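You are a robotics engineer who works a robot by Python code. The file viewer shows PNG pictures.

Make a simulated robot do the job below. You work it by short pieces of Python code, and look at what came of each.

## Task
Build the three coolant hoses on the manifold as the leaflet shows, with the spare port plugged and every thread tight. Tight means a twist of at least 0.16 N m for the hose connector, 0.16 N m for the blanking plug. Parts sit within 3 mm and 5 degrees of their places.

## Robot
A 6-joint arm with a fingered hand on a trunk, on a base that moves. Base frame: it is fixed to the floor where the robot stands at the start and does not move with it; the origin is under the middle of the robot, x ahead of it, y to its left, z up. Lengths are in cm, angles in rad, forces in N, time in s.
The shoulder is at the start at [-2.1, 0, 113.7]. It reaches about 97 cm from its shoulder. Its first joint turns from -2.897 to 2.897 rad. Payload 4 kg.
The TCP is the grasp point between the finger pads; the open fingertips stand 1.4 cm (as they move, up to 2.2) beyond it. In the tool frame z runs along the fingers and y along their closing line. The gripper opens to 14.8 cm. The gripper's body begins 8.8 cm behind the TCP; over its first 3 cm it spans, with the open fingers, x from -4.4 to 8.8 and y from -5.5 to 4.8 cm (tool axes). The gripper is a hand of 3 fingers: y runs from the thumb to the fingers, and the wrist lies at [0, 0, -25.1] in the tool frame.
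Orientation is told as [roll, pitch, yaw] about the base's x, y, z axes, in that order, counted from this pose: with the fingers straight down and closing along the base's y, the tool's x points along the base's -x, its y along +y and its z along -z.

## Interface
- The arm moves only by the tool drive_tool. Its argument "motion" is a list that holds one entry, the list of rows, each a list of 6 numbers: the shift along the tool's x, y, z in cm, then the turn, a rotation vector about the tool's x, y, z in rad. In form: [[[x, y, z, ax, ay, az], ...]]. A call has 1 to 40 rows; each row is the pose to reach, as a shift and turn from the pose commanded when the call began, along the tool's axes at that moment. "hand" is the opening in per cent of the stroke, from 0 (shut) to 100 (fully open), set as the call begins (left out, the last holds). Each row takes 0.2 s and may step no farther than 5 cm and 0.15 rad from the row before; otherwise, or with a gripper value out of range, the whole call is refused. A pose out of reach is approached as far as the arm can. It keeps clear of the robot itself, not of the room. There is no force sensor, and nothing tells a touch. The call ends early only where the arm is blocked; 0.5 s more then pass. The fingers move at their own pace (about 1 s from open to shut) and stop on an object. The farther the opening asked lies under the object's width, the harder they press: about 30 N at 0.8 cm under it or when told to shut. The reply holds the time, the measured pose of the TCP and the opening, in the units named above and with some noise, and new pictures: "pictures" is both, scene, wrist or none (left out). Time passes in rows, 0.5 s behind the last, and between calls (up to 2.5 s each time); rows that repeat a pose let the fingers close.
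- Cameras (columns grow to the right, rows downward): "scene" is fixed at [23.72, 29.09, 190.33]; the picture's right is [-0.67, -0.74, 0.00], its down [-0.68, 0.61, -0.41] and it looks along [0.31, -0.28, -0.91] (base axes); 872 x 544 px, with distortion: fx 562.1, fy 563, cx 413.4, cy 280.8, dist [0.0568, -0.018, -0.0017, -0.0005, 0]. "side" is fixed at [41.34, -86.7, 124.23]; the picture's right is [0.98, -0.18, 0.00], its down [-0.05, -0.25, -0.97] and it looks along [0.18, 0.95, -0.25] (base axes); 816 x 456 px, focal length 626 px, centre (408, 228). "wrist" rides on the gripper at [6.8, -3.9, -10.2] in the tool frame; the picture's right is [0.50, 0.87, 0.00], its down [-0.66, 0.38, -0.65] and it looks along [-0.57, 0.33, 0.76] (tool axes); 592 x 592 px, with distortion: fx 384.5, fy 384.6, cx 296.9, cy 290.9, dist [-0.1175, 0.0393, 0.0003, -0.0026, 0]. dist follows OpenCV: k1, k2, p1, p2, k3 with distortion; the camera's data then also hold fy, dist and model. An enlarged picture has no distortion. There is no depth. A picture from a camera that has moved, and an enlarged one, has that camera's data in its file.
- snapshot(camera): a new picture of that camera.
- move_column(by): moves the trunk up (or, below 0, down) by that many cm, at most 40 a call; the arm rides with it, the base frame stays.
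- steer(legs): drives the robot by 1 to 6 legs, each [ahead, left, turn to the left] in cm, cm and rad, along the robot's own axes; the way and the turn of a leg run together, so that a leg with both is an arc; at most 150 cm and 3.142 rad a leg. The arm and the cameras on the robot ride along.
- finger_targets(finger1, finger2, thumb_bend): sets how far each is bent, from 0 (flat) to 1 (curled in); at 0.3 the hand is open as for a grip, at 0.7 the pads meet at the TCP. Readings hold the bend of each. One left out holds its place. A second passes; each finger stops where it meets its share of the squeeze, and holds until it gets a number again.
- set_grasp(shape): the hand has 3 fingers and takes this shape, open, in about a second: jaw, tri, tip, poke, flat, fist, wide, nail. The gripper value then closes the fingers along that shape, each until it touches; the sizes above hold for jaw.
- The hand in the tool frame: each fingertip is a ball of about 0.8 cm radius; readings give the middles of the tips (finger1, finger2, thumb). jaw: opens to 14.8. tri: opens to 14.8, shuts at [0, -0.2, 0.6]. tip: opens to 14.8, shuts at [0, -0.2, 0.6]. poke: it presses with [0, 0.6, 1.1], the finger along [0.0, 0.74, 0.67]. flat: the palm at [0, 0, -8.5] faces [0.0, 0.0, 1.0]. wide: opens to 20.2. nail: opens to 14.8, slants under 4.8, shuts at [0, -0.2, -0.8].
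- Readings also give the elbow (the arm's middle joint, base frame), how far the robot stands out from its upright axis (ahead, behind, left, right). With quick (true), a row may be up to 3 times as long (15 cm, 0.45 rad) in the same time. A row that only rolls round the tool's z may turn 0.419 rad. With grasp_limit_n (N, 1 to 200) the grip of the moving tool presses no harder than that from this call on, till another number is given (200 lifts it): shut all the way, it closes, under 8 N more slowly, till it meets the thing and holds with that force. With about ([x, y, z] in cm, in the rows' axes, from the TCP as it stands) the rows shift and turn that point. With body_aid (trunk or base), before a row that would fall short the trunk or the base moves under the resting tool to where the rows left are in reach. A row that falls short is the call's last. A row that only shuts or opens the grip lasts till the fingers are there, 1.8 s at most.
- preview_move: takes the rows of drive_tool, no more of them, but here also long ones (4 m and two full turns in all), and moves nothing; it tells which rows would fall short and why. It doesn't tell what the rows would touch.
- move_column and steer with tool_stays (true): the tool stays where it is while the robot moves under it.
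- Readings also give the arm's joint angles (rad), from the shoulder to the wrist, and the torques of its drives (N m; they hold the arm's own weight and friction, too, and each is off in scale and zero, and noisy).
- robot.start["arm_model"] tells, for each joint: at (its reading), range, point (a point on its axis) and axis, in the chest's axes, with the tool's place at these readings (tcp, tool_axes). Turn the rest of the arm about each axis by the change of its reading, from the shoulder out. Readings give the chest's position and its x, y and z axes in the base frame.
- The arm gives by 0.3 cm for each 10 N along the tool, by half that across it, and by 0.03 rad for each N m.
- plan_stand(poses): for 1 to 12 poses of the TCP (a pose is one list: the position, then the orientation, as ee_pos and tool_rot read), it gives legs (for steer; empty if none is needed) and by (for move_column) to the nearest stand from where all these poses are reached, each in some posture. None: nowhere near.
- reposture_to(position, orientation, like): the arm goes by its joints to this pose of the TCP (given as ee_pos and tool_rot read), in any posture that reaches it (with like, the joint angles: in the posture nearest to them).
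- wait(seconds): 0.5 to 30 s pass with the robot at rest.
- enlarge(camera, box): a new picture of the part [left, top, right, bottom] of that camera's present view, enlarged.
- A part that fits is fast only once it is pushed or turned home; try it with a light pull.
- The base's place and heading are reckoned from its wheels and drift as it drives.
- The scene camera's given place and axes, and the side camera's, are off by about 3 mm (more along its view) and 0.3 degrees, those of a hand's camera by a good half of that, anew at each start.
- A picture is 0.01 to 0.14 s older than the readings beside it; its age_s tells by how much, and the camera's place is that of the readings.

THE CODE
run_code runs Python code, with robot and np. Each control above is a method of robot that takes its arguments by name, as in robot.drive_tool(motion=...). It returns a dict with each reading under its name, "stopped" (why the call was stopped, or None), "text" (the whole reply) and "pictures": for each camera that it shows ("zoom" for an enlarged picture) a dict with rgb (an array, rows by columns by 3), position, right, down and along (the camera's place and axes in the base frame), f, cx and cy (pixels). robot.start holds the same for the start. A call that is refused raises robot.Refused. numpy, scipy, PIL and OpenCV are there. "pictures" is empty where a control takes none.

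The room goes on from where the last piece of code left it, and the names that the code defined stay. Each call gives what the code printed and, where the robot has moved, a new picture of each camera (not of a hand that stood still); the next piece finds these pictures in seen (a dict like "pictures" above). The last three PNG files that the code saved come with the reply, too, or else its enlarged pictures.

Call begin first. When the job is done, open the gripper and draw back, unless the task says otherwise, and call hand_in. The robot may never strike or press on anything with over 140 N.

Request:
begin()

```text
The code runs in /workdir/runs/start0.
time_s: 0.0
ee_pos: [28.66, -30.08, 118.33]
tool_rot: [0.0, 0.0, 0.001]
opening: 14.79
shape: jaw
bend: [0.3, 0.3, 0.3]
fingertips: [[7.09, 4.11, 0.6], [-7.08, 4.13, 0.65], [-0.07, -8.19, 0.59]]
joint angles: [0.84, 0.052, 0.0, 1.742, 0.094, 1.267, -2.436]
joint torques: [-0.17, -12.15, -0.2, -7.16, 0.03, -0.19, -0.08]
elbow: [6.34, -4.39, 150.13]
trunk travel left (down, up): [-28.5, 3.2]
robot x, y, heading: [0.26, 0.06, -0.002]
stands out: [36.9, 27.0, 33.7, 39.1]
chest position: [-5.16, -0.01, 114.16]
chest axes: [[0.9927, 0.0, -0.1203], [0.0, 1.0, 0.0], [0.1203, 0.0, 0.9927]]
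at 0 s; pictures: scene, wrist, side
```

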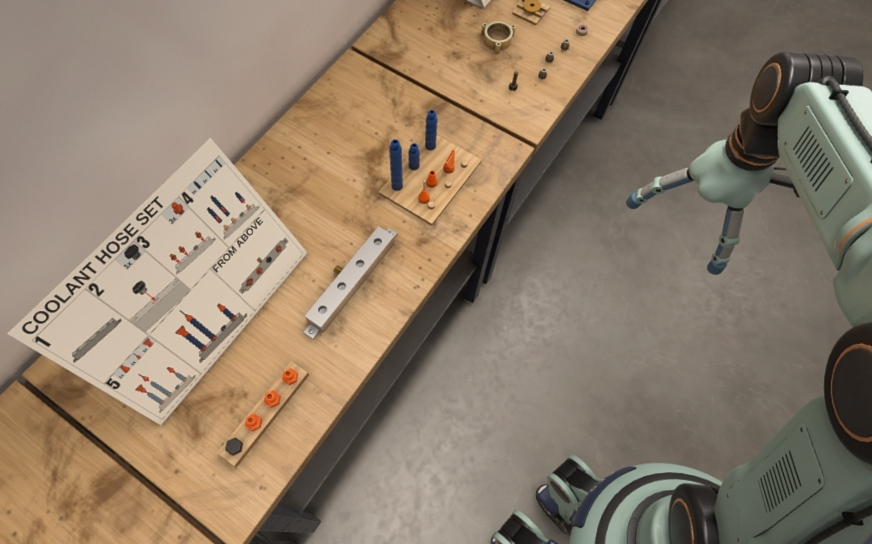

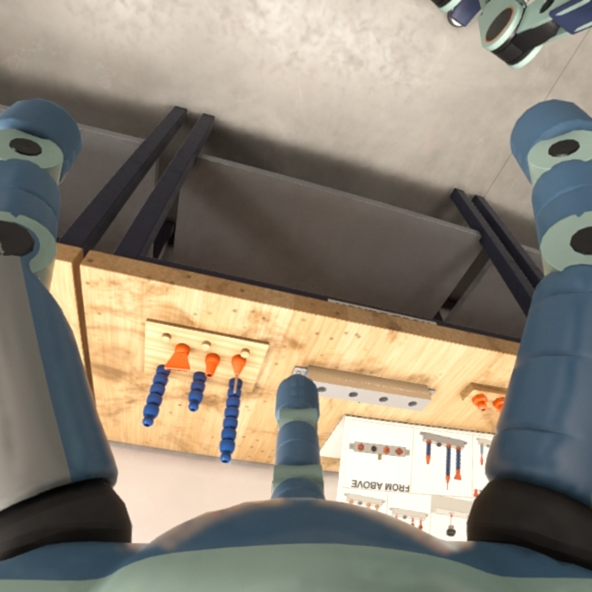

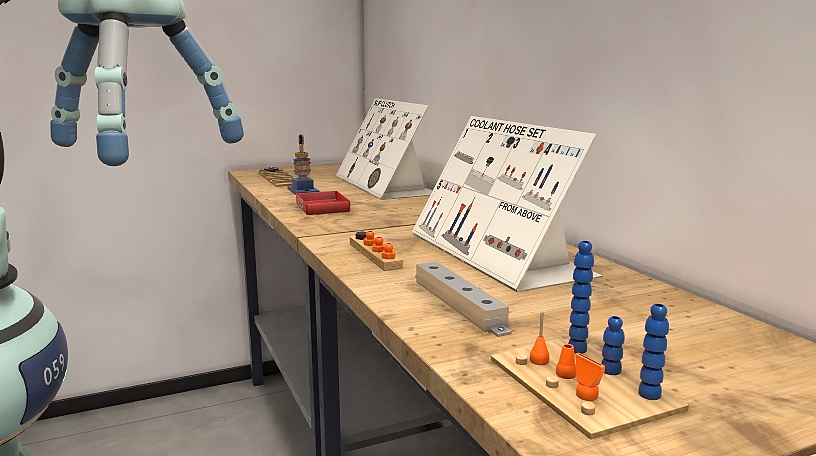

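```python
from PIL import Image
import json
def save(p,name): Image.fromarray(p['rgb'].astype('uint8')).save(name)
r=robot.enlarge(camera='scene',box=[0,130,320,430]); save(r['pictures']['zoom'],'a.png')
r=robot.enlarge(camera='side',box=[405,105,605,295]); save(r['pictures']['zoom'],'b.png')
r=robot.enlarge(camera='side',box=[480,230,700,440]); save(r['pictures']['zoom'],'c.png')
print({k:v for k,v in r['pictures']['zoom'].items() if k!='rgb'}, r['pictures']['zoom']['rgb'].shape)
print(robot.start['arm_model'])
print([k for k in robot.start])
```

```text
{'position': array([ 41.34, -86.7 , 124.23]), 'right': array([ 0.9834, -0.1812,  0.    ]), 'down': array([-0.046 , -0.2496, -0.9672]), 'along': array([ 0.1752,  0.9512, -0.2538]), 'f': 1360.2, 'cx': 12.8, 'cy': -4.3, 'age_s': 0.109} (456, 816, 3)
{'at': [0.84003, 0.05288, 0.0, 1.74271, 0.09442, 1.26624, -2.43578], 'range': [[-2.86234, 2.86234], [-1.46608, 2.05949], [0.0, 0.0], [0.03491, 2.56563], [-2.86234, 2.86234], [-2.00713, 2.00713], [-3.00197, 3.00197]], 'point': [[3.0, 0.0, -16.75], [3.0, 0.0, 0.0], [3.4, -0.44, 11.22], [6.86, -4.3, 37.19], [14.62, -12.96, 38.43], [29.91, -30.02, 33.19], [30.75, -30.02, 26.24]], 'axis': [[0.0, 0.0, -1.0], [0.7447, 0.6674, 0.0], [0.0, 0.0, 0.0], [0.7447, 0.6674, 0.0], [0.6506, -0.7259, -0.2229], [0.7554, 0.6488, 0.0918], [0.1207, 0.0, -0.9927]], 'slides': [False, False, False, False, False, False, False], 'tcp': [32.93, -30.02, 8.3], 'tool_axes': [[-0.9927, -0.0002, -0.1207], [-0.0002, 1.0, 0.0], [0.1207, 0.0, -0.9927]]}
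['stopped', 'text', 'time_s', 'ee_pos', 'tool_rot', 'opening', 'shape', 'bend', 'fingertips', 'joint angles', 'joint torques', 'elbow', 'trunk travel left (down, up)', 'robot x, y, heading', 'stands out', 'chest position', 'chest axes', 'pictures', 'arm_model']
at 0 s; pictures: a.png, b.png, c.png
```

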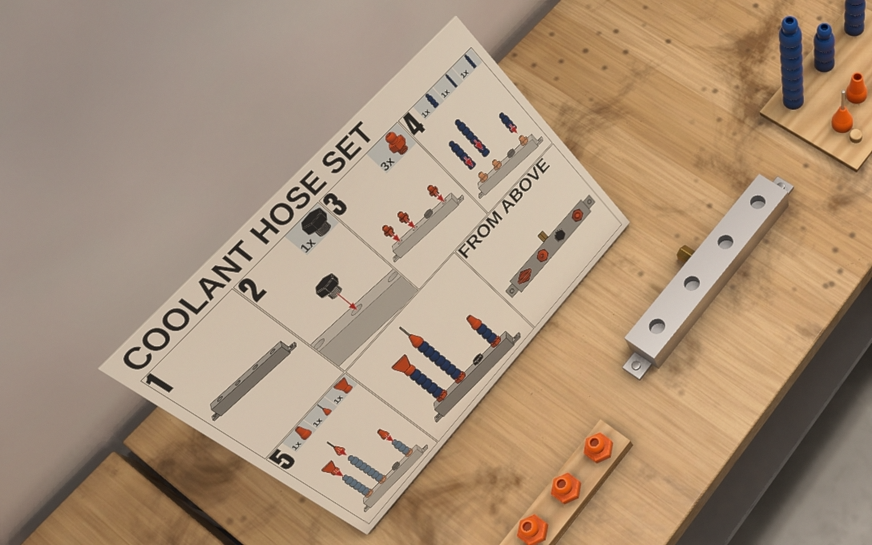

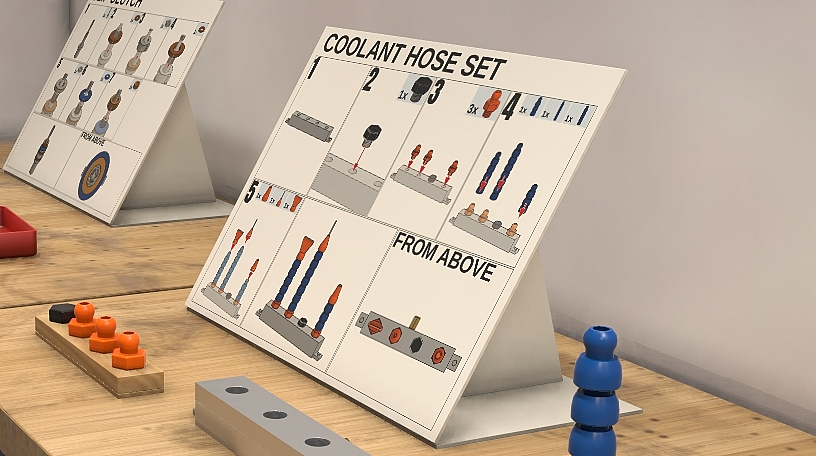

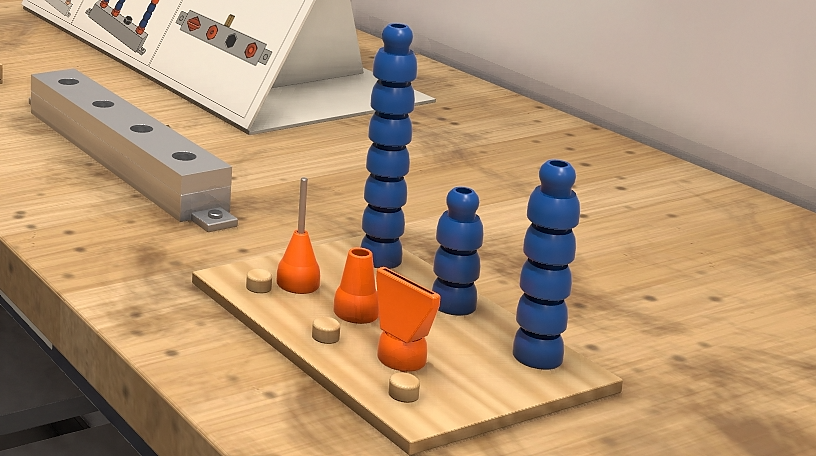

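```python
r=robot.enlarge(camera='scene',box=[165,225,305,365]); save(r['pictures']['zoom'],'a.png')
r=robot.enlarge(camera='scene',box=[140,140,290,290]); save(r['pictures']['zoom'],'b.png')
r=robot.enlarge(camera='side',box=[410,180,550,280]); save(r['pictures']['zoom'],'c.png')
```

```text
at 0 s; pictures: a.png, b.png, c.png
```

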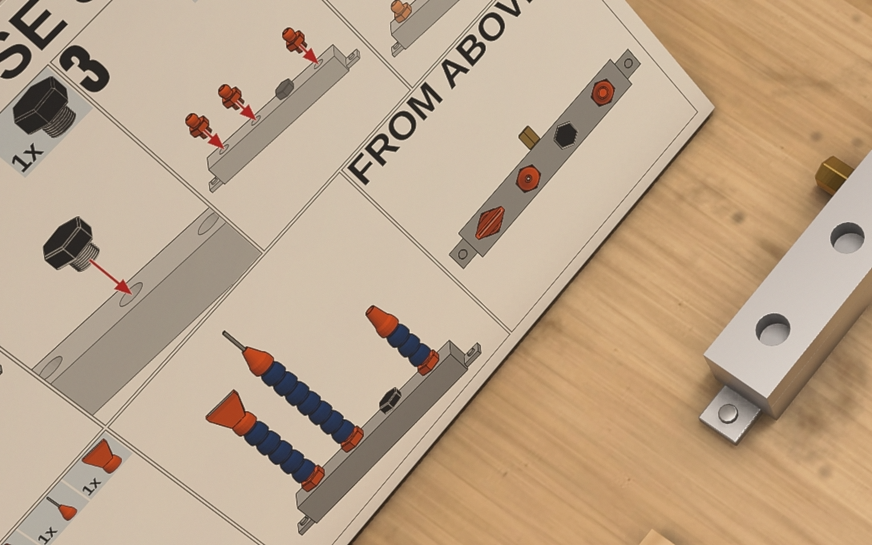

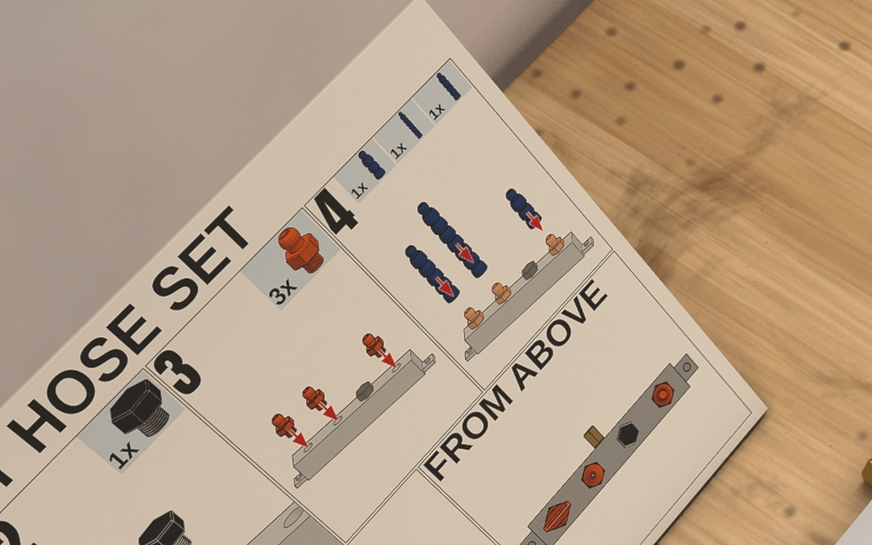

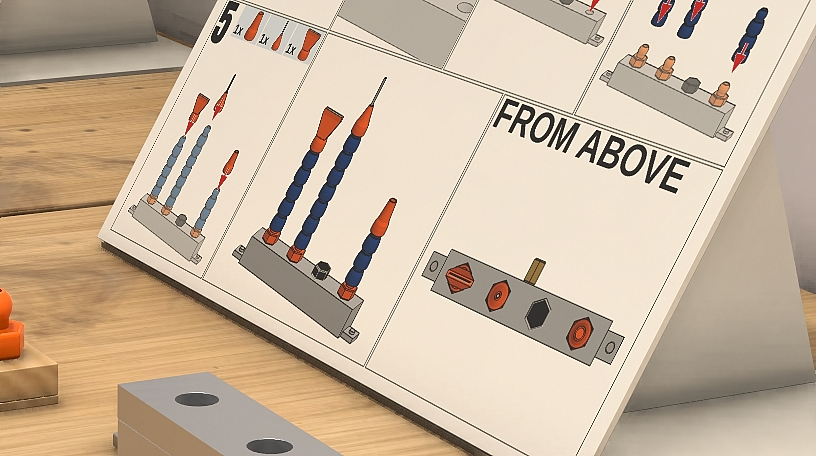

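```python
r=robot.enlarge(camera='scene',box=[220,230,310,300]); save(r['pictures']['zoom'],'a.png')
r=robot.enlarge(camera='scene',box=[370,100,500,230]); save(r['pictures']['zoom'],'b.png')
r=robot.enlarge(camera='scene',box=[200,355,330,475]); save(r['pictures']['zoom'],'c.png')
```

```text
at 0 s; pictures: a.png, b.png, c.png
```

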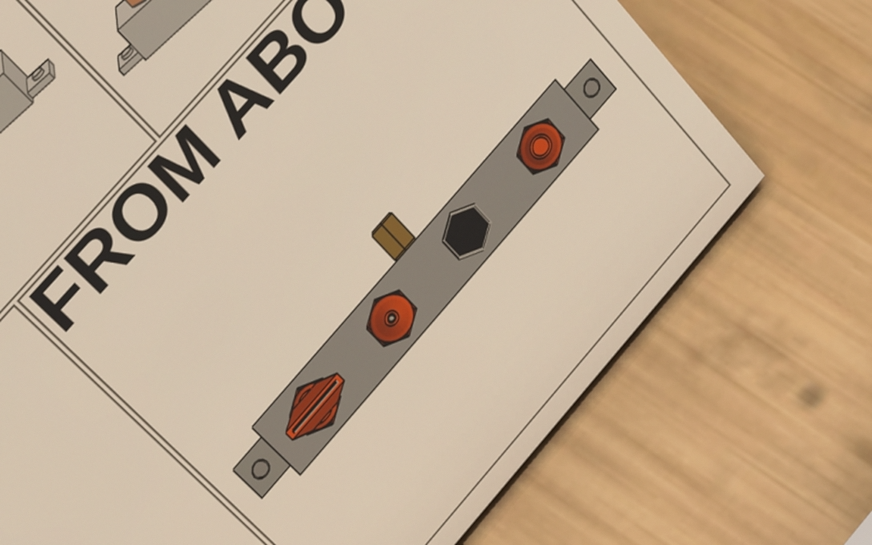

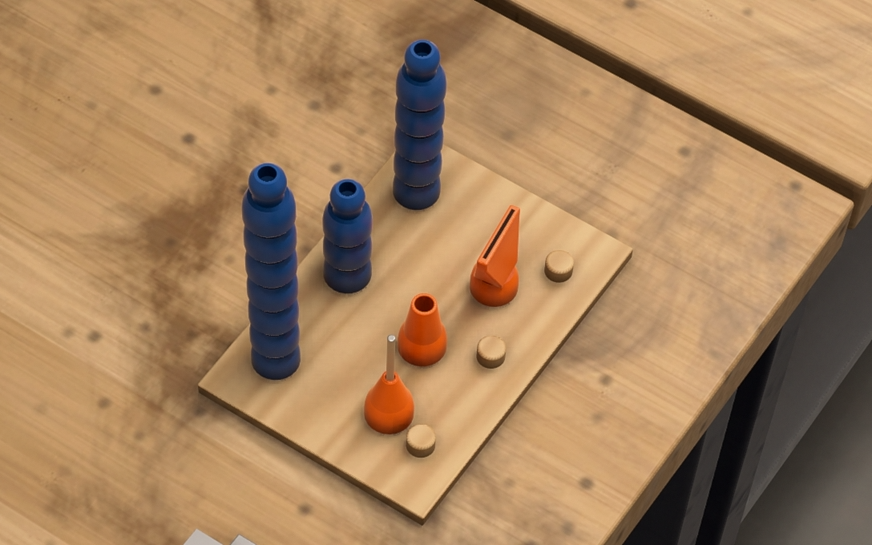

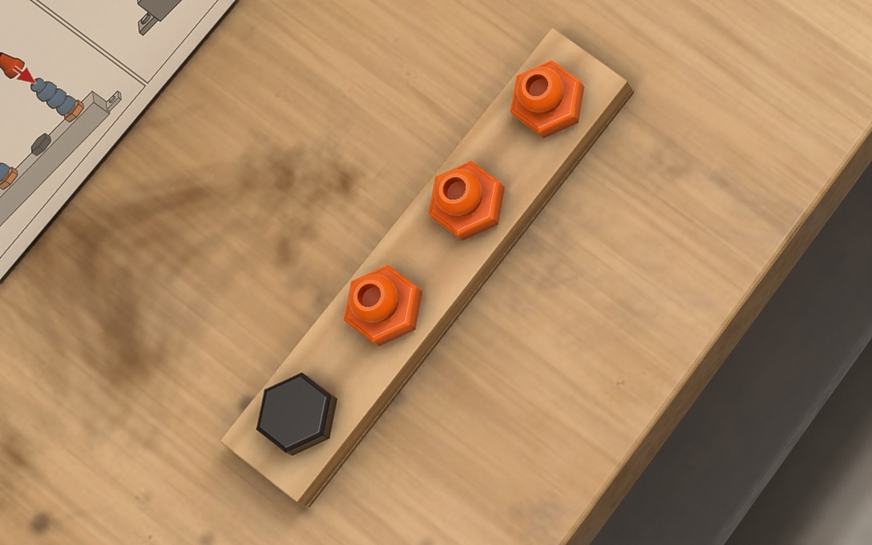

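```python
import cv2
from scipy.spatial.transform import Rotation as Rot
from scipy.optimize import least_squares
P={}
def zoom(cam,box,name):
    r=robot.enlarge(camera=cam,box=[int(b) for b in box]); p=r['pictures']['zoom']; P[name]=p; save(p,name+'.png'); return p
def ray(p,u,v):
    fx=p['f']; fy=p.get('fy',fx)
    if p.get('dist') is not None:
        K=np.array([[fx,0,p['cx']],[0,fy,p['cy']],[0,0,1]])
        x,y=cv2.undistortPointsIter(np.array([[[u,v]]],float),K,np.array(p['dist'],float),None,None,(3,50,1e-9))[0,0]
    else: x=(u-p['cx'])/fx; y=(v-p['cy'])/fy
    d=x*np.array(p['right'])+y*np.array(p['down'])+np.array(p['along'])
    return np.array(p['position'],float),d/np.linalg.norm(d)
def proj(p,X):
    X=np.asarray(X,float); d=X-np.array(p['position'])
    x=d@np.array(p['right']); y=d@np.array(p['down']); z=d@np.array(p['along'])
    x=x/z;y=y/z
    if p.get('dist') is not None:
        k1,k2,p1,p2,k3=p['dist']; r2=x*x+y*y; s=1+k1*r2+k2*r2**2+k3*r2**3
        x,y=x*s+2*p1*x*y+p2*(r2+2*x*x), y*s+p1*(r2+2*y*y)+2*p2*x*y
    return np.stack([p['cx']+p['f']*x,p['cy']+p.get('fy',p['f'])*y],-1)
def tri(*obs):
    A=np.zeros((3,3));b=np.zeros(3);rs=[]
    for p,u,v in obs:
        if isinstance(p,str): p=P[p]
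        o,d=ray(p,u,v); M=np.eye(3)-np.outer(d,d); A+=M;b+=M@o; rs.append((o,M))
    X=np.linalg.solve(A,b)
    return X.round(2),[round(float(np.linalg.norm(M@(X-o))),2) for o,M in rs]
def onz(p,u,v,z):
    if isinstance(p,str): p=P[p]
    o,d=ray(p,u,v); return (o+d*(z-o[2])/d[2]).round(2)
zoom('scene',[280,220,420,345],'s_man')
zoom('side',[400,250,530,340],'d_man')
zoom('side',[335,220,425,275],'d_con')
for k in P: print({a:b for a,b in P[k].items() if a!='rgb'})
print({a:b for a,b in robot.start['pictures']['wrist'].items() if a!='rgb'})
```

```text
{'position': array([ 23.72,  29.09, 190.33]), 'right': array([-0.668 , -0.7441,  0.    ]), 'down': array([-0.6773,  0.6081, -0.4141]), 'along': array([ 0.3082, -0.2766, -0.9102]), 'f': 2456.5, 'cx': 712.0, 'cy': 264.8, 'age_s': 0.098}
{'position': array([ 41.34, -86.7 , 124.23]), 'right': array([ 0.9834, -0.1812,  0.    ]), 'down': array([-0.046 , -0.2496, -0.9672]), 'along': array([ 0.1752,  0.9512, -0.2538]), 'f': 3173.9, 'cx': 119.2, 'cy': -111.5, 'age_s': 0.109}
{'position': array([ 41.34, -86.7 , 124.23]), 'right': array([ 0.9834, -0.1812,  0.    ]), 'down': array([-0.046 , -0.2496, -0.9672]), 'along': array([ 0.1752,  0.9512, -0.2538]), 'f': 5193.6, 'cx': 640.1, 'cy': 66.3, 'age_s': 0.109}
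{'position': array([ 21.95, -33.9 , 128.55]), 'right': array([-4.996e-01,  8.662e-01, -1.000e-04]), 'down': array([0.655 , 0.3777, 0.6545]), 'along': array([ 0.567 ,  0.3269, -0.756 ]), 'f': 384.5, 'cx': 296.9, 'cy': 290.9, 'fy': 384.6, 'dist': array([-0.1175,  0.0393,  0.0003, -0.0026,  0.    ]), 'model': 'radial', 'age_s': 0.113}
at 0 s; pictures: s_man.png, d_man.png, d_con.png
```

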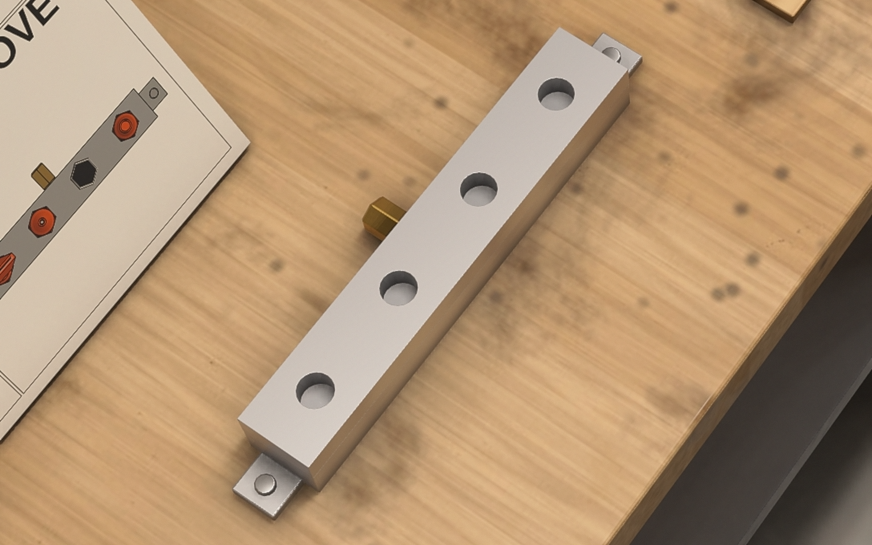

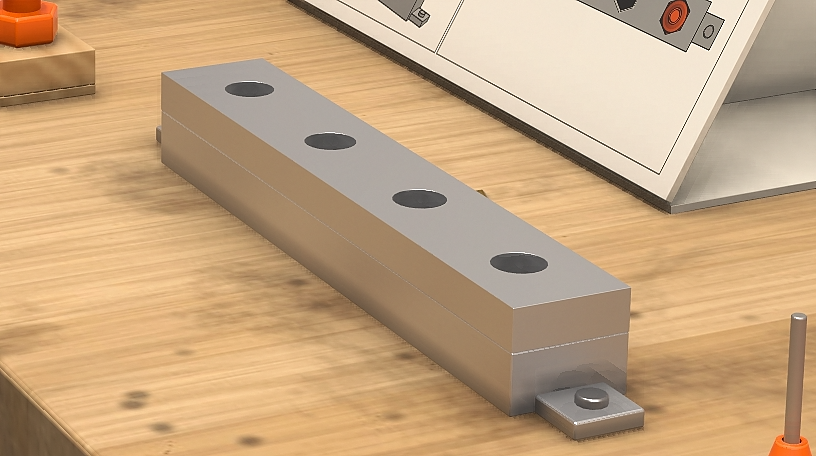

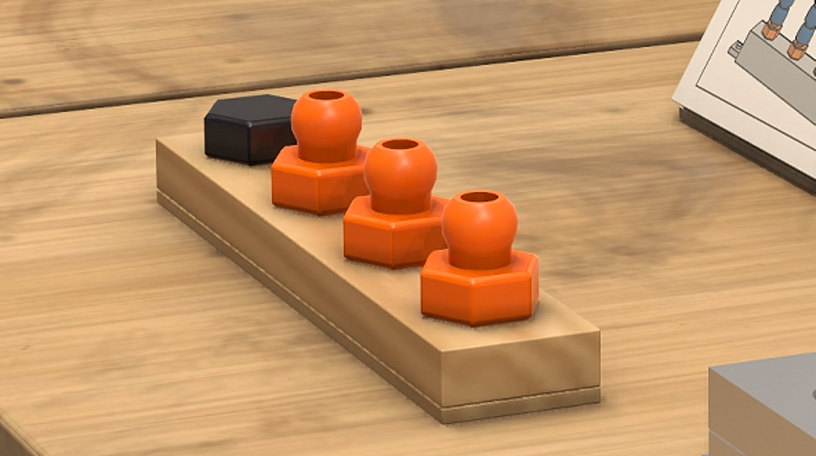

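```python
for a,b in [((315,390),(249,89)),((398,288),(330,141)),((478.5,189),(419.5,199)),((556,94),(519,262.5))]:
    print('port',tri(('s_man',*a),('d_man',*b)))
print('corners')
for a,b in [((239,421),(267,59)),((307,470),(162,72)),((628,70),(513,308)),((560,27),(631,288))]:
    print(tri(('s_man',*a),('d_man',*b)))
print('bottom',tri(('s_man',320,490),('d_man',163,163)))
zoom('scene',[200,355,330,475],'s_con')
zoom('scene',[370,100,500,230],'s_hose')
zoom('side',[480,230,700,440],'d_hose')
for a,b in [((369,295),(326,95)),((454,188),(400,144)),((537,85),(480,197)),((294,411),(254,108))]:
    print('con',tri(('s_con',*a),('d_con',*b)))
print('tray',tri(('s_con',627,80),('d_con',442,351)),tri(('s_con',555,29),('d_con',600,328)),tri(('s_con',633,91),('d_con',442,422)))
for n,a,b in [('long',(267,173),(397,27)),('short',(347,189),(462,190)),('mid',(422,49),(558,164)),('needle',(391,339),(304,179)),('round',(424,303),(360,253)),('flat',(499,234),(408,281)),('peg',(421,437),(259,274)),('peg',(491,348),(326,323)),('peg',(559,262),(404,380)),('tray',(199,385),(350,240)),('tray',(422,518),(193,273)),('tray',(632,251),(411,445))]:
    print(n,tri(('s_hose',*a),('d_hose',*b)))
```

```text
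port (array([64.87, 15.55, 89.58]), [0.13, 0.13])
port (array([66.28,  9.74, 89.57]), [0.1, 0.1])
port (array([67.7 ,  3.89, 89.57]), [0.1, 0.1])
port (array([69.1 , -1.94, 89.58]), [0.08, 0.08])
corners
(array([66.15, 18.89, 89.48]), [0.02, 0.02])
(array([62.25, 18.09, 89.52]), [0.07, 0.07])
(array([67.85, -5.28, 89.56]), [0.05, 0.05])
(array([71.71, -4.41, 89.56]), [0.07, 0.07])
bottom (array([62.31, 17.89, 86.21]), [0.13, 0.13])
con (array([56.43, 37.65, 90.74]), [0.15, 0.15])
con (array([57.62, 32.81, 90.74]), [0.15, 0.15])
con (array([58.79, 27.94, 90.72]), [0.12, 0.12])
con (array([55.19, 42.44, 89.2 ]), [0.21, 0.21])
tray (array([57.47, 25.06, 87.97]), [0.14, 0.14]) (array([61.21, 25.95, 88.  ]), [0.07, 0.07]) (array([57.48, 25.09, 86.26]), [0.16, 0.16])
long (array([ 77.81, -14.75, 102.08]), [0.12, 0.12])
short (array([ 79.3 , -21.01,  94.18]), [0.09, 0.09])
mid (array([ 80.87, -27.36,  98.13]), [0.08, 0.08])
needle (array([ 71.54, -16.87,  93.72]), [0.04, 0.04])
round (array([ 73.43, -20.94,  90.78]), [0.09, 0.09])
flat (array([ 73.63, -26.22,  91.61]), [0.04, 0.04])
peg (array([ 69.08, -16.82,  87.85]), [0.04, 0.04])
peg (array([ 70.62, -23.12,  87.83]), [0.04, 0.04])
peg (array([ 72.14, -29.44,  87.83]), [0.05, 0.05])
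tray (array([ 78.46, -10.59,  86.86]), [0.91, 0.91])
tray (array([ 65.95, -14.07,  86.88]), [0.08, 0.08])
tray (array([ 70.6 , -33.42,  86.79]), [0.01, 0.01])
at 0 s; pictures: s_con.png, s_hose.png, d_hose.png
```

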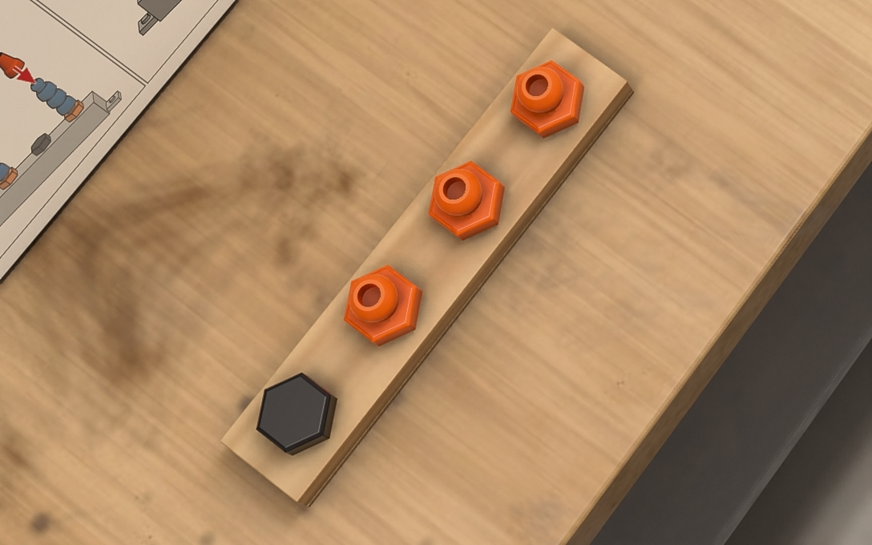

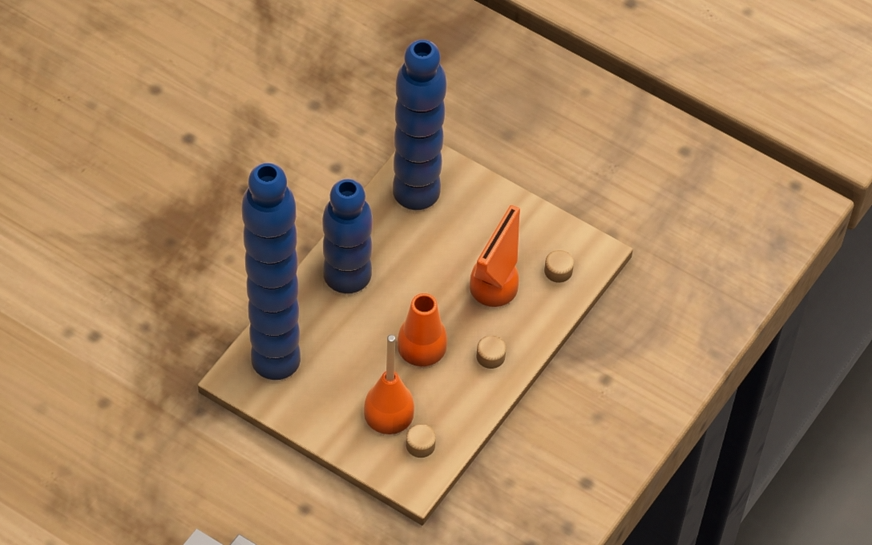

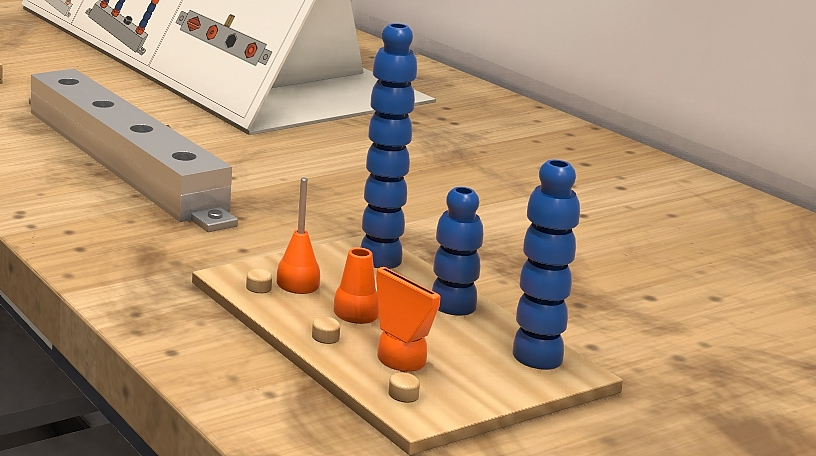

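```python
S0=robot.start['pictures']['scene']; D0=robot.start['pictures']['side']
for uv in [(533,146),(400,330),(248,541)]: print('edge',onz(S0,*uv,86.2))
for n,a,b in [('leaf top R',(211,139),(596,134)),('leaf top L',(8,333),(471,116)),('leaf bot R',(307,254),(516,290)),('leaf bot L',(162,424),(413,232))]:
    print(n,tri((S0,*a),(D0,*b)))
poses=[[55.2,42.4,88.5,0,0,0],[55.2,42.4,100,0,0,0],[64.9,15.5,90,0,0,0],[69.1,-2,90,0,0,0],[66.3,9.7,115,0,0,0],[80.9,-27.4,95,0,0,0],[80.9,-27.4,108,0,0,0],[77.8,-14.7,112,0,0,0],[73.6,-26.2,88,0,0,0]]
r=robot.plan_stand(poses=poses); print(r['text'])
```

```text
edge [ 65.79 -45.13  86.2 ]
edge [52.87  6.45 86.2 ]
edge [41.99 49.63 86.2 ]
leaf top R (array([ 92.49,  13.4 , 112.6 ]), [0.02, 0.02])
leaf top L (array([ 82.12,  53.87, 112.72]), [0.21, 0.21])
leaf bot R (array([78.06,  9.87, 86.54]), [0.02, 0.02])
leaf bot L (array([67.78, 49.99, 86.79]), [0.1, 0.1])
legs: [[30.0, -7.5, 0.0]]
by: 0.0
at 0 s; pictures: scene, wrist, side
```

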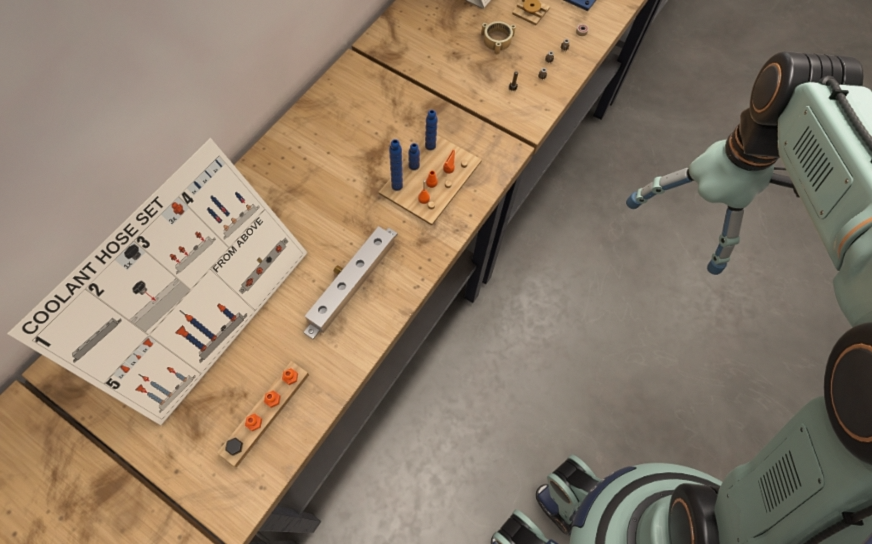

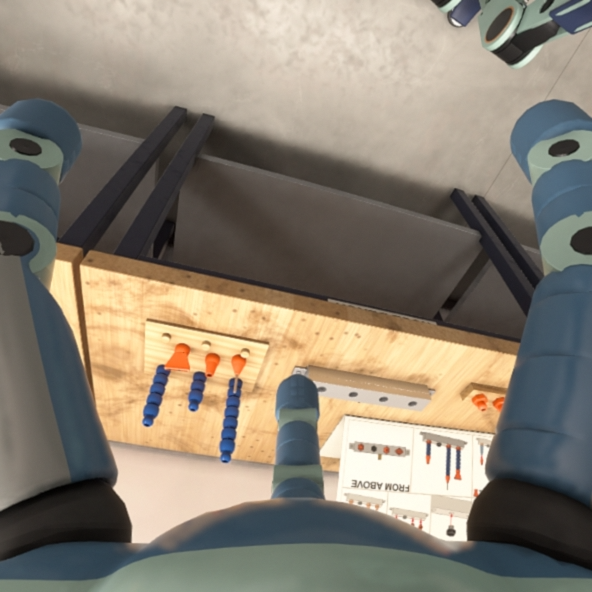

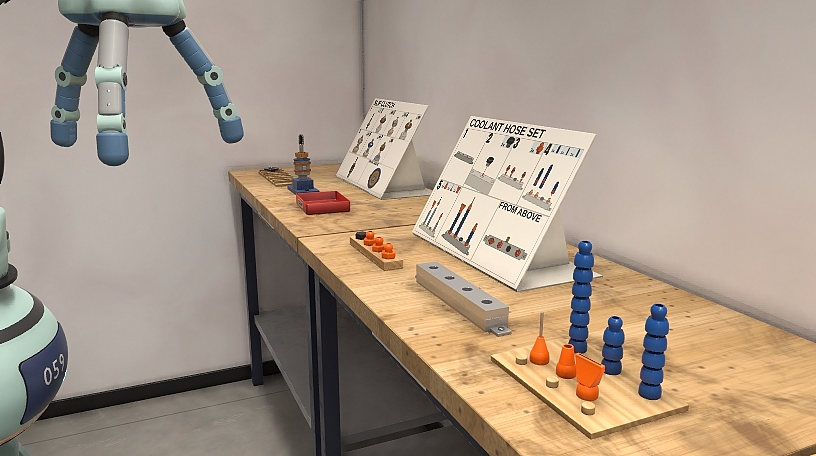

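```python
for z in (0,10,20,30):
    print(z,[onz(S0,*uv,z) for uv in [(536,490),(545,470),(492,530),(575,457),(590,490)]])
zoom('scene',[440,400,760,544],'tmp')
W0=robot.start['pictures']['wrist']
print('legs',[onz(W0,*uv,0) for uv in [(180,107),(208,115),(456,189),(479,196)]])
print(tri((S0,470,299),(W0,208,115)))
```

```text
0 [array([ 8.29, -9.11,  0.  ]), array([ 10.44, -15.67,   0.  ]), array([9.5 , 9.41, 0.  ]), array([  6.72, -25.85,   0.  ]), array([ -2.94, -21.81,   0.  ])]
10 [array([ 9.1, -7.1, 10. ]), array([ 11.13, -13.32,  10.  ]), array([10.25, 10.44, 10.  ]), array([  7.61, -22.97,  10.  ]), array([ -1.54, -19.14,  10.  ])]
20 [array([ 9.91, -5.1 , 20.  ]), array([ 11.83, -10.97,  20.  ]), array([10.99, 11.48, 20.  ]), array([  8.51, -20.08,  20.  ]), array([ -0.13, -16.46,  20.  ])]
30 [array([10.72, -3.09, 30.  ]), array([12.53, -8.62, 30.  ]), array([11.74, 12.51, 30.  ]), array([  9.4 , -17.19,  30.  ]), array([  1.27, -13.79,  30.  ])]
legs [array([ 69.49, -49.62,   0.  ]), array([ 67.5 , -40.73,   0.  ]), array([45.95, 47.75,  0.  ]), array([43.36, 57.44,  0.  ])]
(array([ 69.85, -41.15,  -5.64]), [0.36, 0.36])
at 0 s; pictures: tmp.png
```

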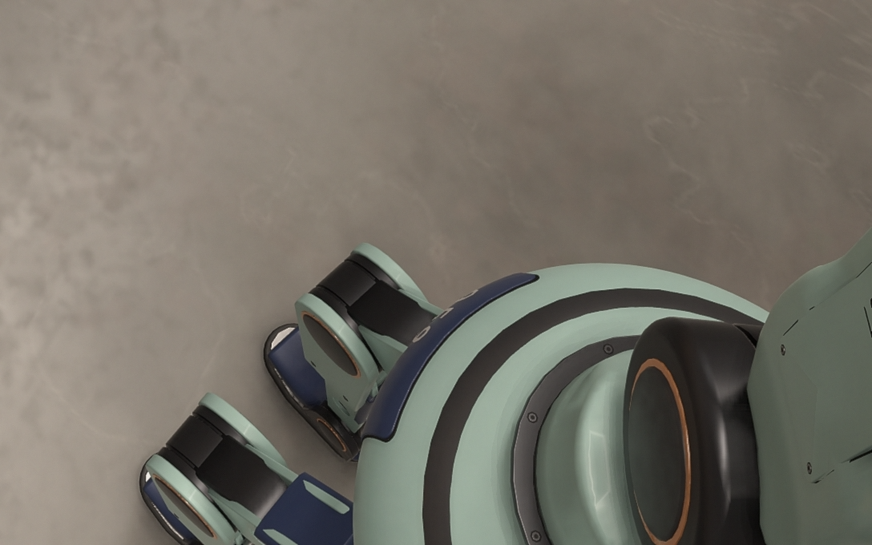

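```python
r=robot.steer(legs=[[25,-3,0],[0,0,0.245]]); print(r['text'])
```

```text
time_s: 2.8
ee_pos: [60.05, -24.87, 118.25]
tool_rot: [0.001, -0.001, 0.25]
opening: 14.79
shape: jaw
bend: [0.3, 0.3, 0.3]
fingertips: [[7.09, 4.11, 0.6], [-7.08, 4.13, 0.65], [-0.07, -8.19, 0.59]]
joint angles: [0.84, 0.052, 0.0, 1.742, 0.094, 1.267, -2.435]
joint torques: [0.25, -12.17, -0.14, -7.02, 0.13, -0.19, -0.13]
elbow: [32.1, -5.44, 150.07]
trunk travel left (down, up): [-28.5, 3.2]
robot x, y, heading: [24.78, -2.94, 0.251]
stands out: [36.9, 27.0, 33.7, 39.1]
chest position: [20.03, -4.31, 114.0]
chest axes: [[0.9617, 0.2463, -0.1202], [-0.2481, 0.9687, -0.0001], [0.1164, 0.0299, 0.9927]]
at 3 s; pictures: scene, wrist, side
```

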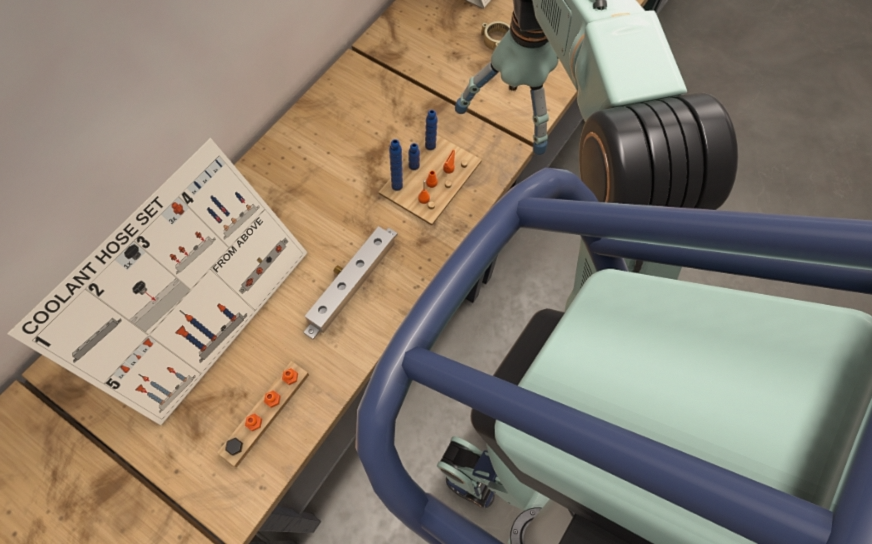

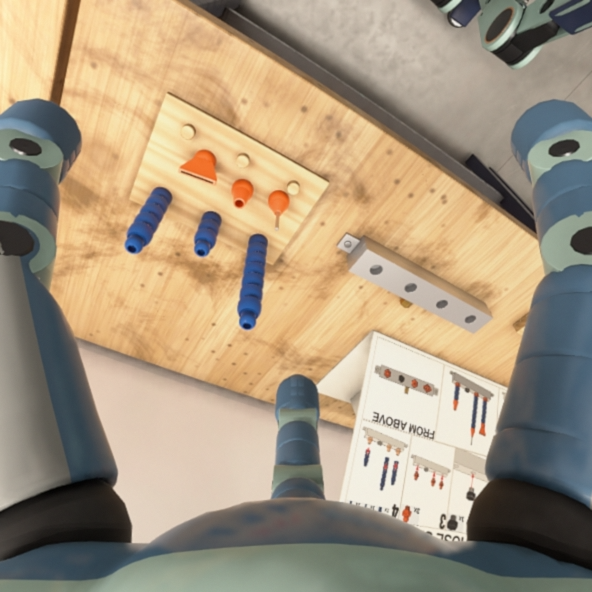

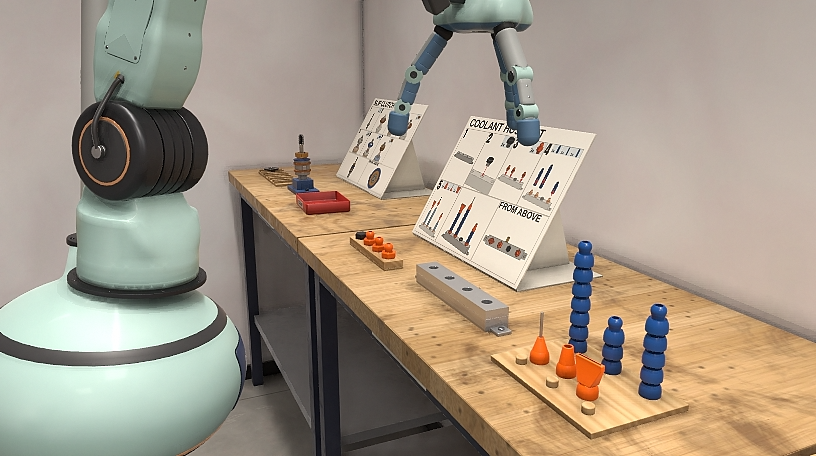

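```python
R0=np.diag([-1.,1,-1])
def Rof(rpy): return Rot.from_euler('xyz',rpy).as_matrix()@R0
class St: pass
st=St(); st.r=r; st.p=np.array(r['ee_pos'],float); st.R=Rof(r['tool_rot']); st.log=[]
def brief(r):
    return f"t={r['time_s']} pos={r['ee_pos']} rot={r['tool_rot']} open={r['opening']} q={r['joint angles']} tq={r['joint torques']} stop={r['stopped']}"
def hand(h,n=1,**kw):
    r=robot.drive_tool(motion=[[[0]*6]*n],hand=float(h),**kw); st.r=r; return r
for sh in ['tri']:
    r=robot.set_grasp(shape=sh); print(sh,r['fingertips'],r['opening'])
    for h in (60,40,30,20,10,0):
        r=hand(h); print(h,r['opening'],r['fingertips'],r['bend'])
        if h==20: zoom('side',[400,0,560,160],'a')
for sh in ['tip','nail','jaw']:
    r=robot.set_grasp(shape=sh); print(sh,r['fingertips'],r['opening'])
    for h in (30,20,10):
        r=hand(h); print(h,r['opening'],r['fingertips'],r['bend'])
        if h==20 and sh!='tip': zoom('side',[400,0,560,160],sh)
print(brief(r))
```

```text
tri [[7.09, 4.11, 0.6], [-7.08, 4.13, 0.65], [-0.07, -8.19, 0.59]] 14.79
60 8.94 [[4.44, 2.57, 0.66], [-4.52, 2.55, 0.6], [0.04, -5.13, 0.59]] [0.46, 0.46, 0.46]
40 5.76 [[3.18, 1.77, 0.57], [-3.21, 1.78, 0.58], [-0.01, -3.65, 0.57]] [0.54, 0.54, 0.55]
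30 4.4 [[2.37, 1.42, 0.55], [-2.44, 1.39, 0.51], [-0.01, -2.79, 0.55]] [0.6, 0.6, 0.58]
20 2.96 [[1.92, 1.12, 0.61], [-1.88, 1.11, 0.59], [0.02, -2.21, 0.49]] [0.63, 0.63, 0.62]
10 1.52 [[1.16, 0.76, 0.48], [-1.07, 0.62, 0.53], [-0.06, -1.59, 0.57]] [0.68, 0.68, 0.66]
0 0.0 [[0.51, 0.44, 0.4], [-0.49, 0.43, 0.45], [-0.05, -0.54, 0.45]] [0.71, 0.71, 0.7]
tip [[6.67, 3.76, 0.8], [-6.48, 3.82, 0.74], [0.0, -7.49, 0.9]] 13.92
30 4.5 [[2.55, 1.52, 0.57], [-2.6, 1.53, 0.57], [-0.04, -2.95, 0.62]] [0.58, 0.58, 0.58]
20 2.9 [[1.89, 1.08, 0.57], [-1.89, 1.12, 0.55], [-0.08, -2.23, 0.58]] [0.63, 0.63, 0.62]
10 1.33 [[1.25, 0.68, 0.57], [-1.18, 0.78, 0.61], [0.01, -1.52, 0.54]] [0.67, 0.67, 0.67]
nail [[6.9, 3.95, 0.68], [-6.93, 3.94, 0.67], [-0.12, -8.14, 0.67]] 14.09
30 4.61 [[2.57, 1.56, -0.76], [-2.52, 1.39, -0.75], [0.01, -3.13, -0.74]] [0.63, 0.63, 0.51]
20 2.89 [[1.84, 0.99, -0.82], [-1.66, 1.01, -1.02], [-0.04, -2.28, -0.89]] [0.69, 0.69, 0.55]
10 1.41 [[1.22, 0.75, -0.9], [-1.24, 0.7, -0.87], [0.01, -1.48, -0.9]] [0.72, 0.72, 0.59]
jaw [[7.02, 4.0, 0.63], [-7.05, 3.98, 0.6], [-0.02, -7.83, 0.58]] 13.87
30 4.52 [[2.56, 1.46, 0.54], [-2.66, 1.51, 0.55], [0.03, -3.02, 0.67]] [0.58, 0.58, 0.58]
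20 2.98 [[1.95, 1.07, 0.6], [-1.86, 1.07, 0.66], [-0.03, -2.29, 0.6]] [0.63, 0.63, 0.62]
10 1.46 [[0.78, 0.36, 0.29], [-0.76, 0.44, 0.32], [-0.02, -1.0, 0.28]] [0.71, 0.71, 0.67]
t=29.2 pos=[60.08, -24.87, 118.24] rot=[0.001, -0.001, 0.25] open=1.46 q=[0.84, 0.052, 0.0, 1.742, 0.094, 1.267, -2.436] tq=[-0.03, -12.22, -0.23, -6.98, 0.07, -0.21, -0.08] stop=None
at 29 s; pictures: scene, wrist, side, a.png, nail.png, jaw.png
```

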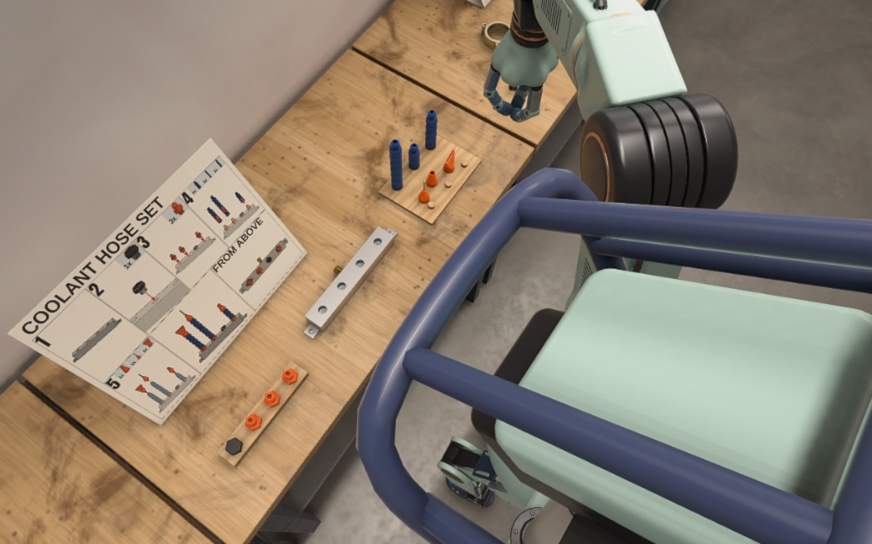

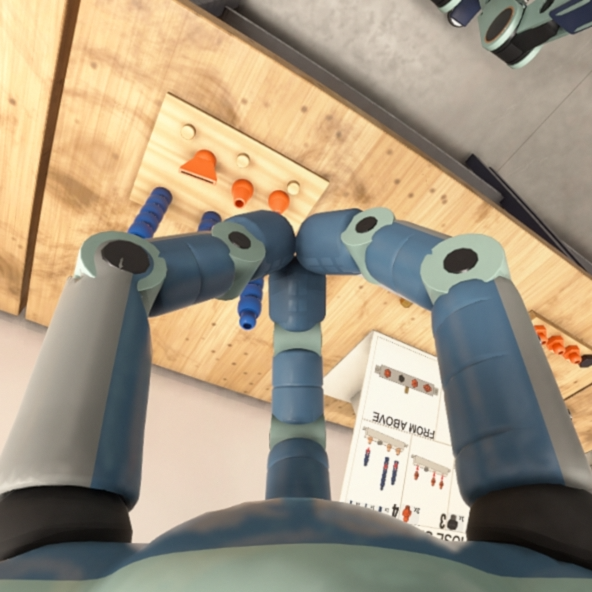

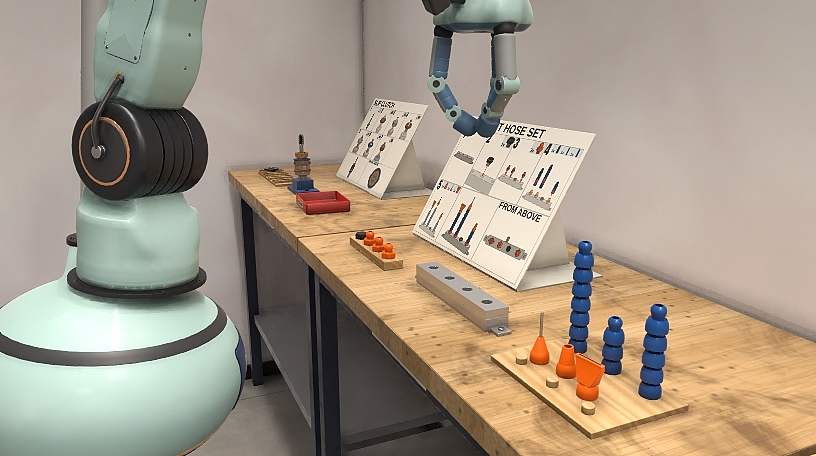

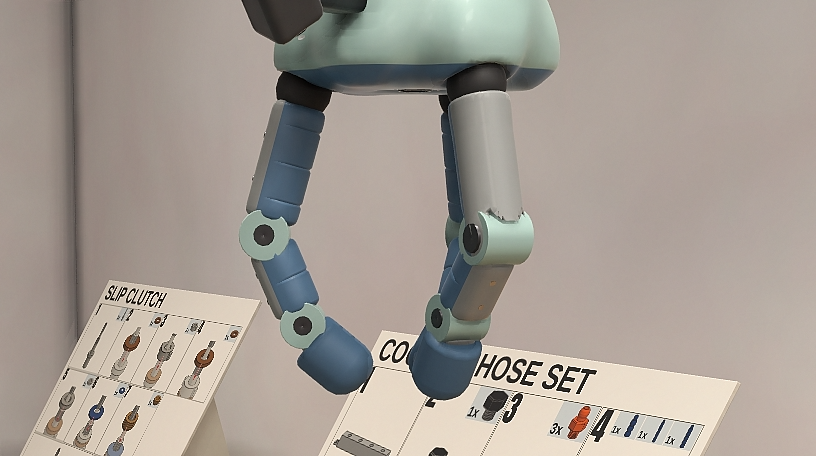

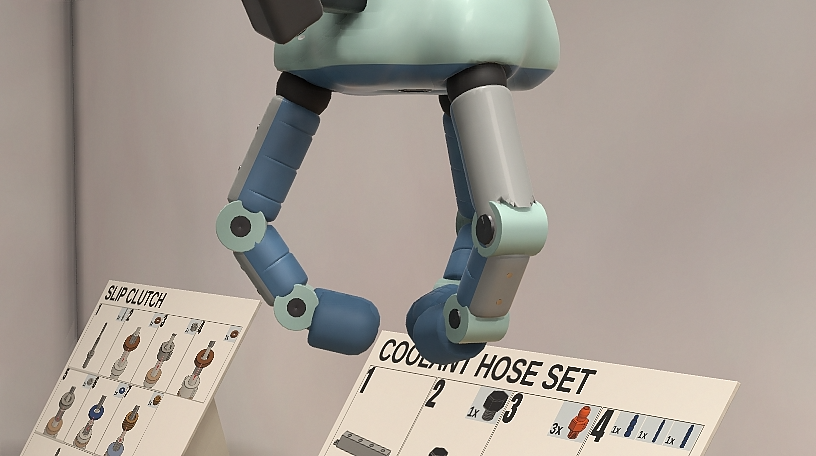

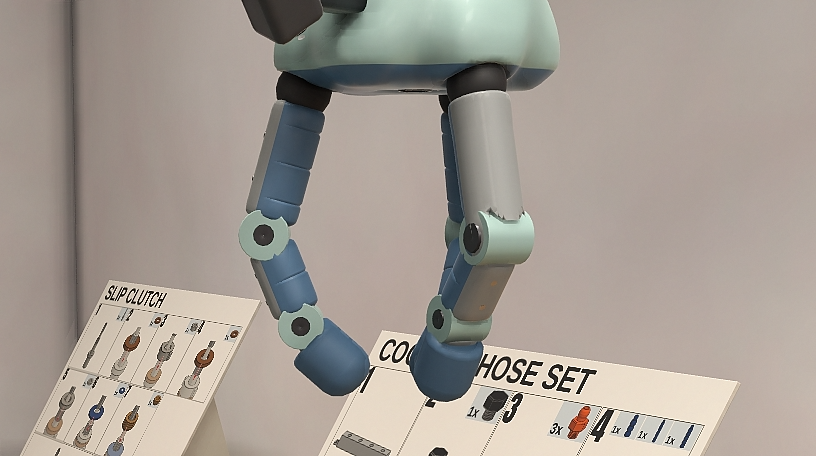

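```python
def sync(r=None):
    r=r or st.r; st.p=np.array(r['ee_pos'],float); st.R=Rof(r['tool_rot'])
    y=r['tool_rot'][2]; y0=getattr(st,'yaw',y); st.yaw=y+2*np.pi*round((y0-y)/(2*np.pi))
def Rd(yaw,tilt=(0,0)): return Rot.from_rotvec([tilt[0],tilt[1],0]).as_matrix()@Rof([0,0,yaw])
def send(poses,yaw_end,**kw):
    rows=[]
    for p,R in poses:
        rows.append([*map(float,st.R.T@(p-st.p)),*map(float,Rot.from_matrix(st.R.T@R).as_rotvec())])
    r=robot.drive_tool(motion=[rows],**kw); st.r=r; st.log.append({k:v for k,v in r.items() if k not in('pictures','text')})
    st.yaw=yaw_end
    if r['stopped']: print('STOPPED',r['stopped']); sync(r)
    else: st.p,st.R=np.array(poses[-1][0],float),poses[-1][1]
    return r
def goto(p=None,yaw=None,step=3.0,astep=0.2,tilt=(0,0),hold=0,**kw):
    p=st.p.copy() if p is None else np.array(p,float); yaw=st.yaw if yaw is None else yaw
    p0=st.p.copy(); y0=st.yaw
    t0=Rot.from_matrix(st.R@Rof([0,0,y0]).T).as_rotvec(); t1=np.array([tilt[0],tilt[1],0.])
    pure=np.linalg.norm(p-p0)<1e-6 and np.linalg.norm(t1-t0)<1e-6
    a=astep if pure else min(astep,0.14)
    n=max(1,int(np.ceil(max(np.linalg.norm(p-p0)/step,(abs(yaw-y0)+np.linalg.norm(t1-t0))/a))))
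    L=[(p0+(p-p0)*i/n, Rot.from_rotvec(t0+(t1-t0)*i/n).as_matrix()@Rof([0,0,y0+(yaw-y0)*i/n]), y0+(yaw-y0)*i/n) for i in range(1,n+1)]
    L+=[L[-1]]*hold
    m=max(1,min(40,int(2.9/max(1e-9,abs(yaw-y0)/n))))
    for i in range(0,len(L),m):
        c=L[i:i+m]; r=send([(x[0],x[1]) for x in c],c[-1][2],**kw)
        if r['stopped']: break
    return r
def snap(name,cam='wrist'):
    r=robot.snapshot(camera=cam); p=dict(r['pictures'][cam]); p['ee']=np.array(r.get('ee_pos',st.r['ee_pos'])); p['rot']=np.array(r.get('tool_rot',st.r['tool_rot'])); P[name]=p; save(p,name+'.png'); return p
r=robot.set_grasp(shape='tri'); st.r=r; sync(r)
PORT=np.array([[64.87,15.55,89.58],[66.28,9.74,89.57],[67.7,3.89,89.57],[69.1,-1.94,89.58]])
r=goto([64,3,112],yaw=0.25); print(brief(r))
r=goto([67,6.8,100],yaw=0.25,hold=2); print(brief(r))
r=robot.snapshot(camera='wrist'); print([k for k in r]); print(r['text'])
```

```text
t=32.6 pos=[64.17, 2.89, 111.9] rot=[-0.001, 0.001, 0.25] open=14.67 q=[0.101, 0.037, 0.0, 1.911, 0.01, 1.077, -1.676] tq=[-0.45, -12.37, -0.02, -6.8, 0.09, -0.25, -0.1] stop=None
t=34.0 pos=[66.94, 6.7, 100.07] rot=[0.001, -0.001, 0.25] open=14.67 q=[0.024, 0.279, 0.0, 1.953, 0.003, 0.791, -1.597] tq=[-0.54, -16.0, -0.07, -5.62, 0.12, -0.25, -0.11] stop=None
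['stopped', 'text', 'taken', 'pictures']
taken
at 34 s; pictures: scene, wrist, side
```

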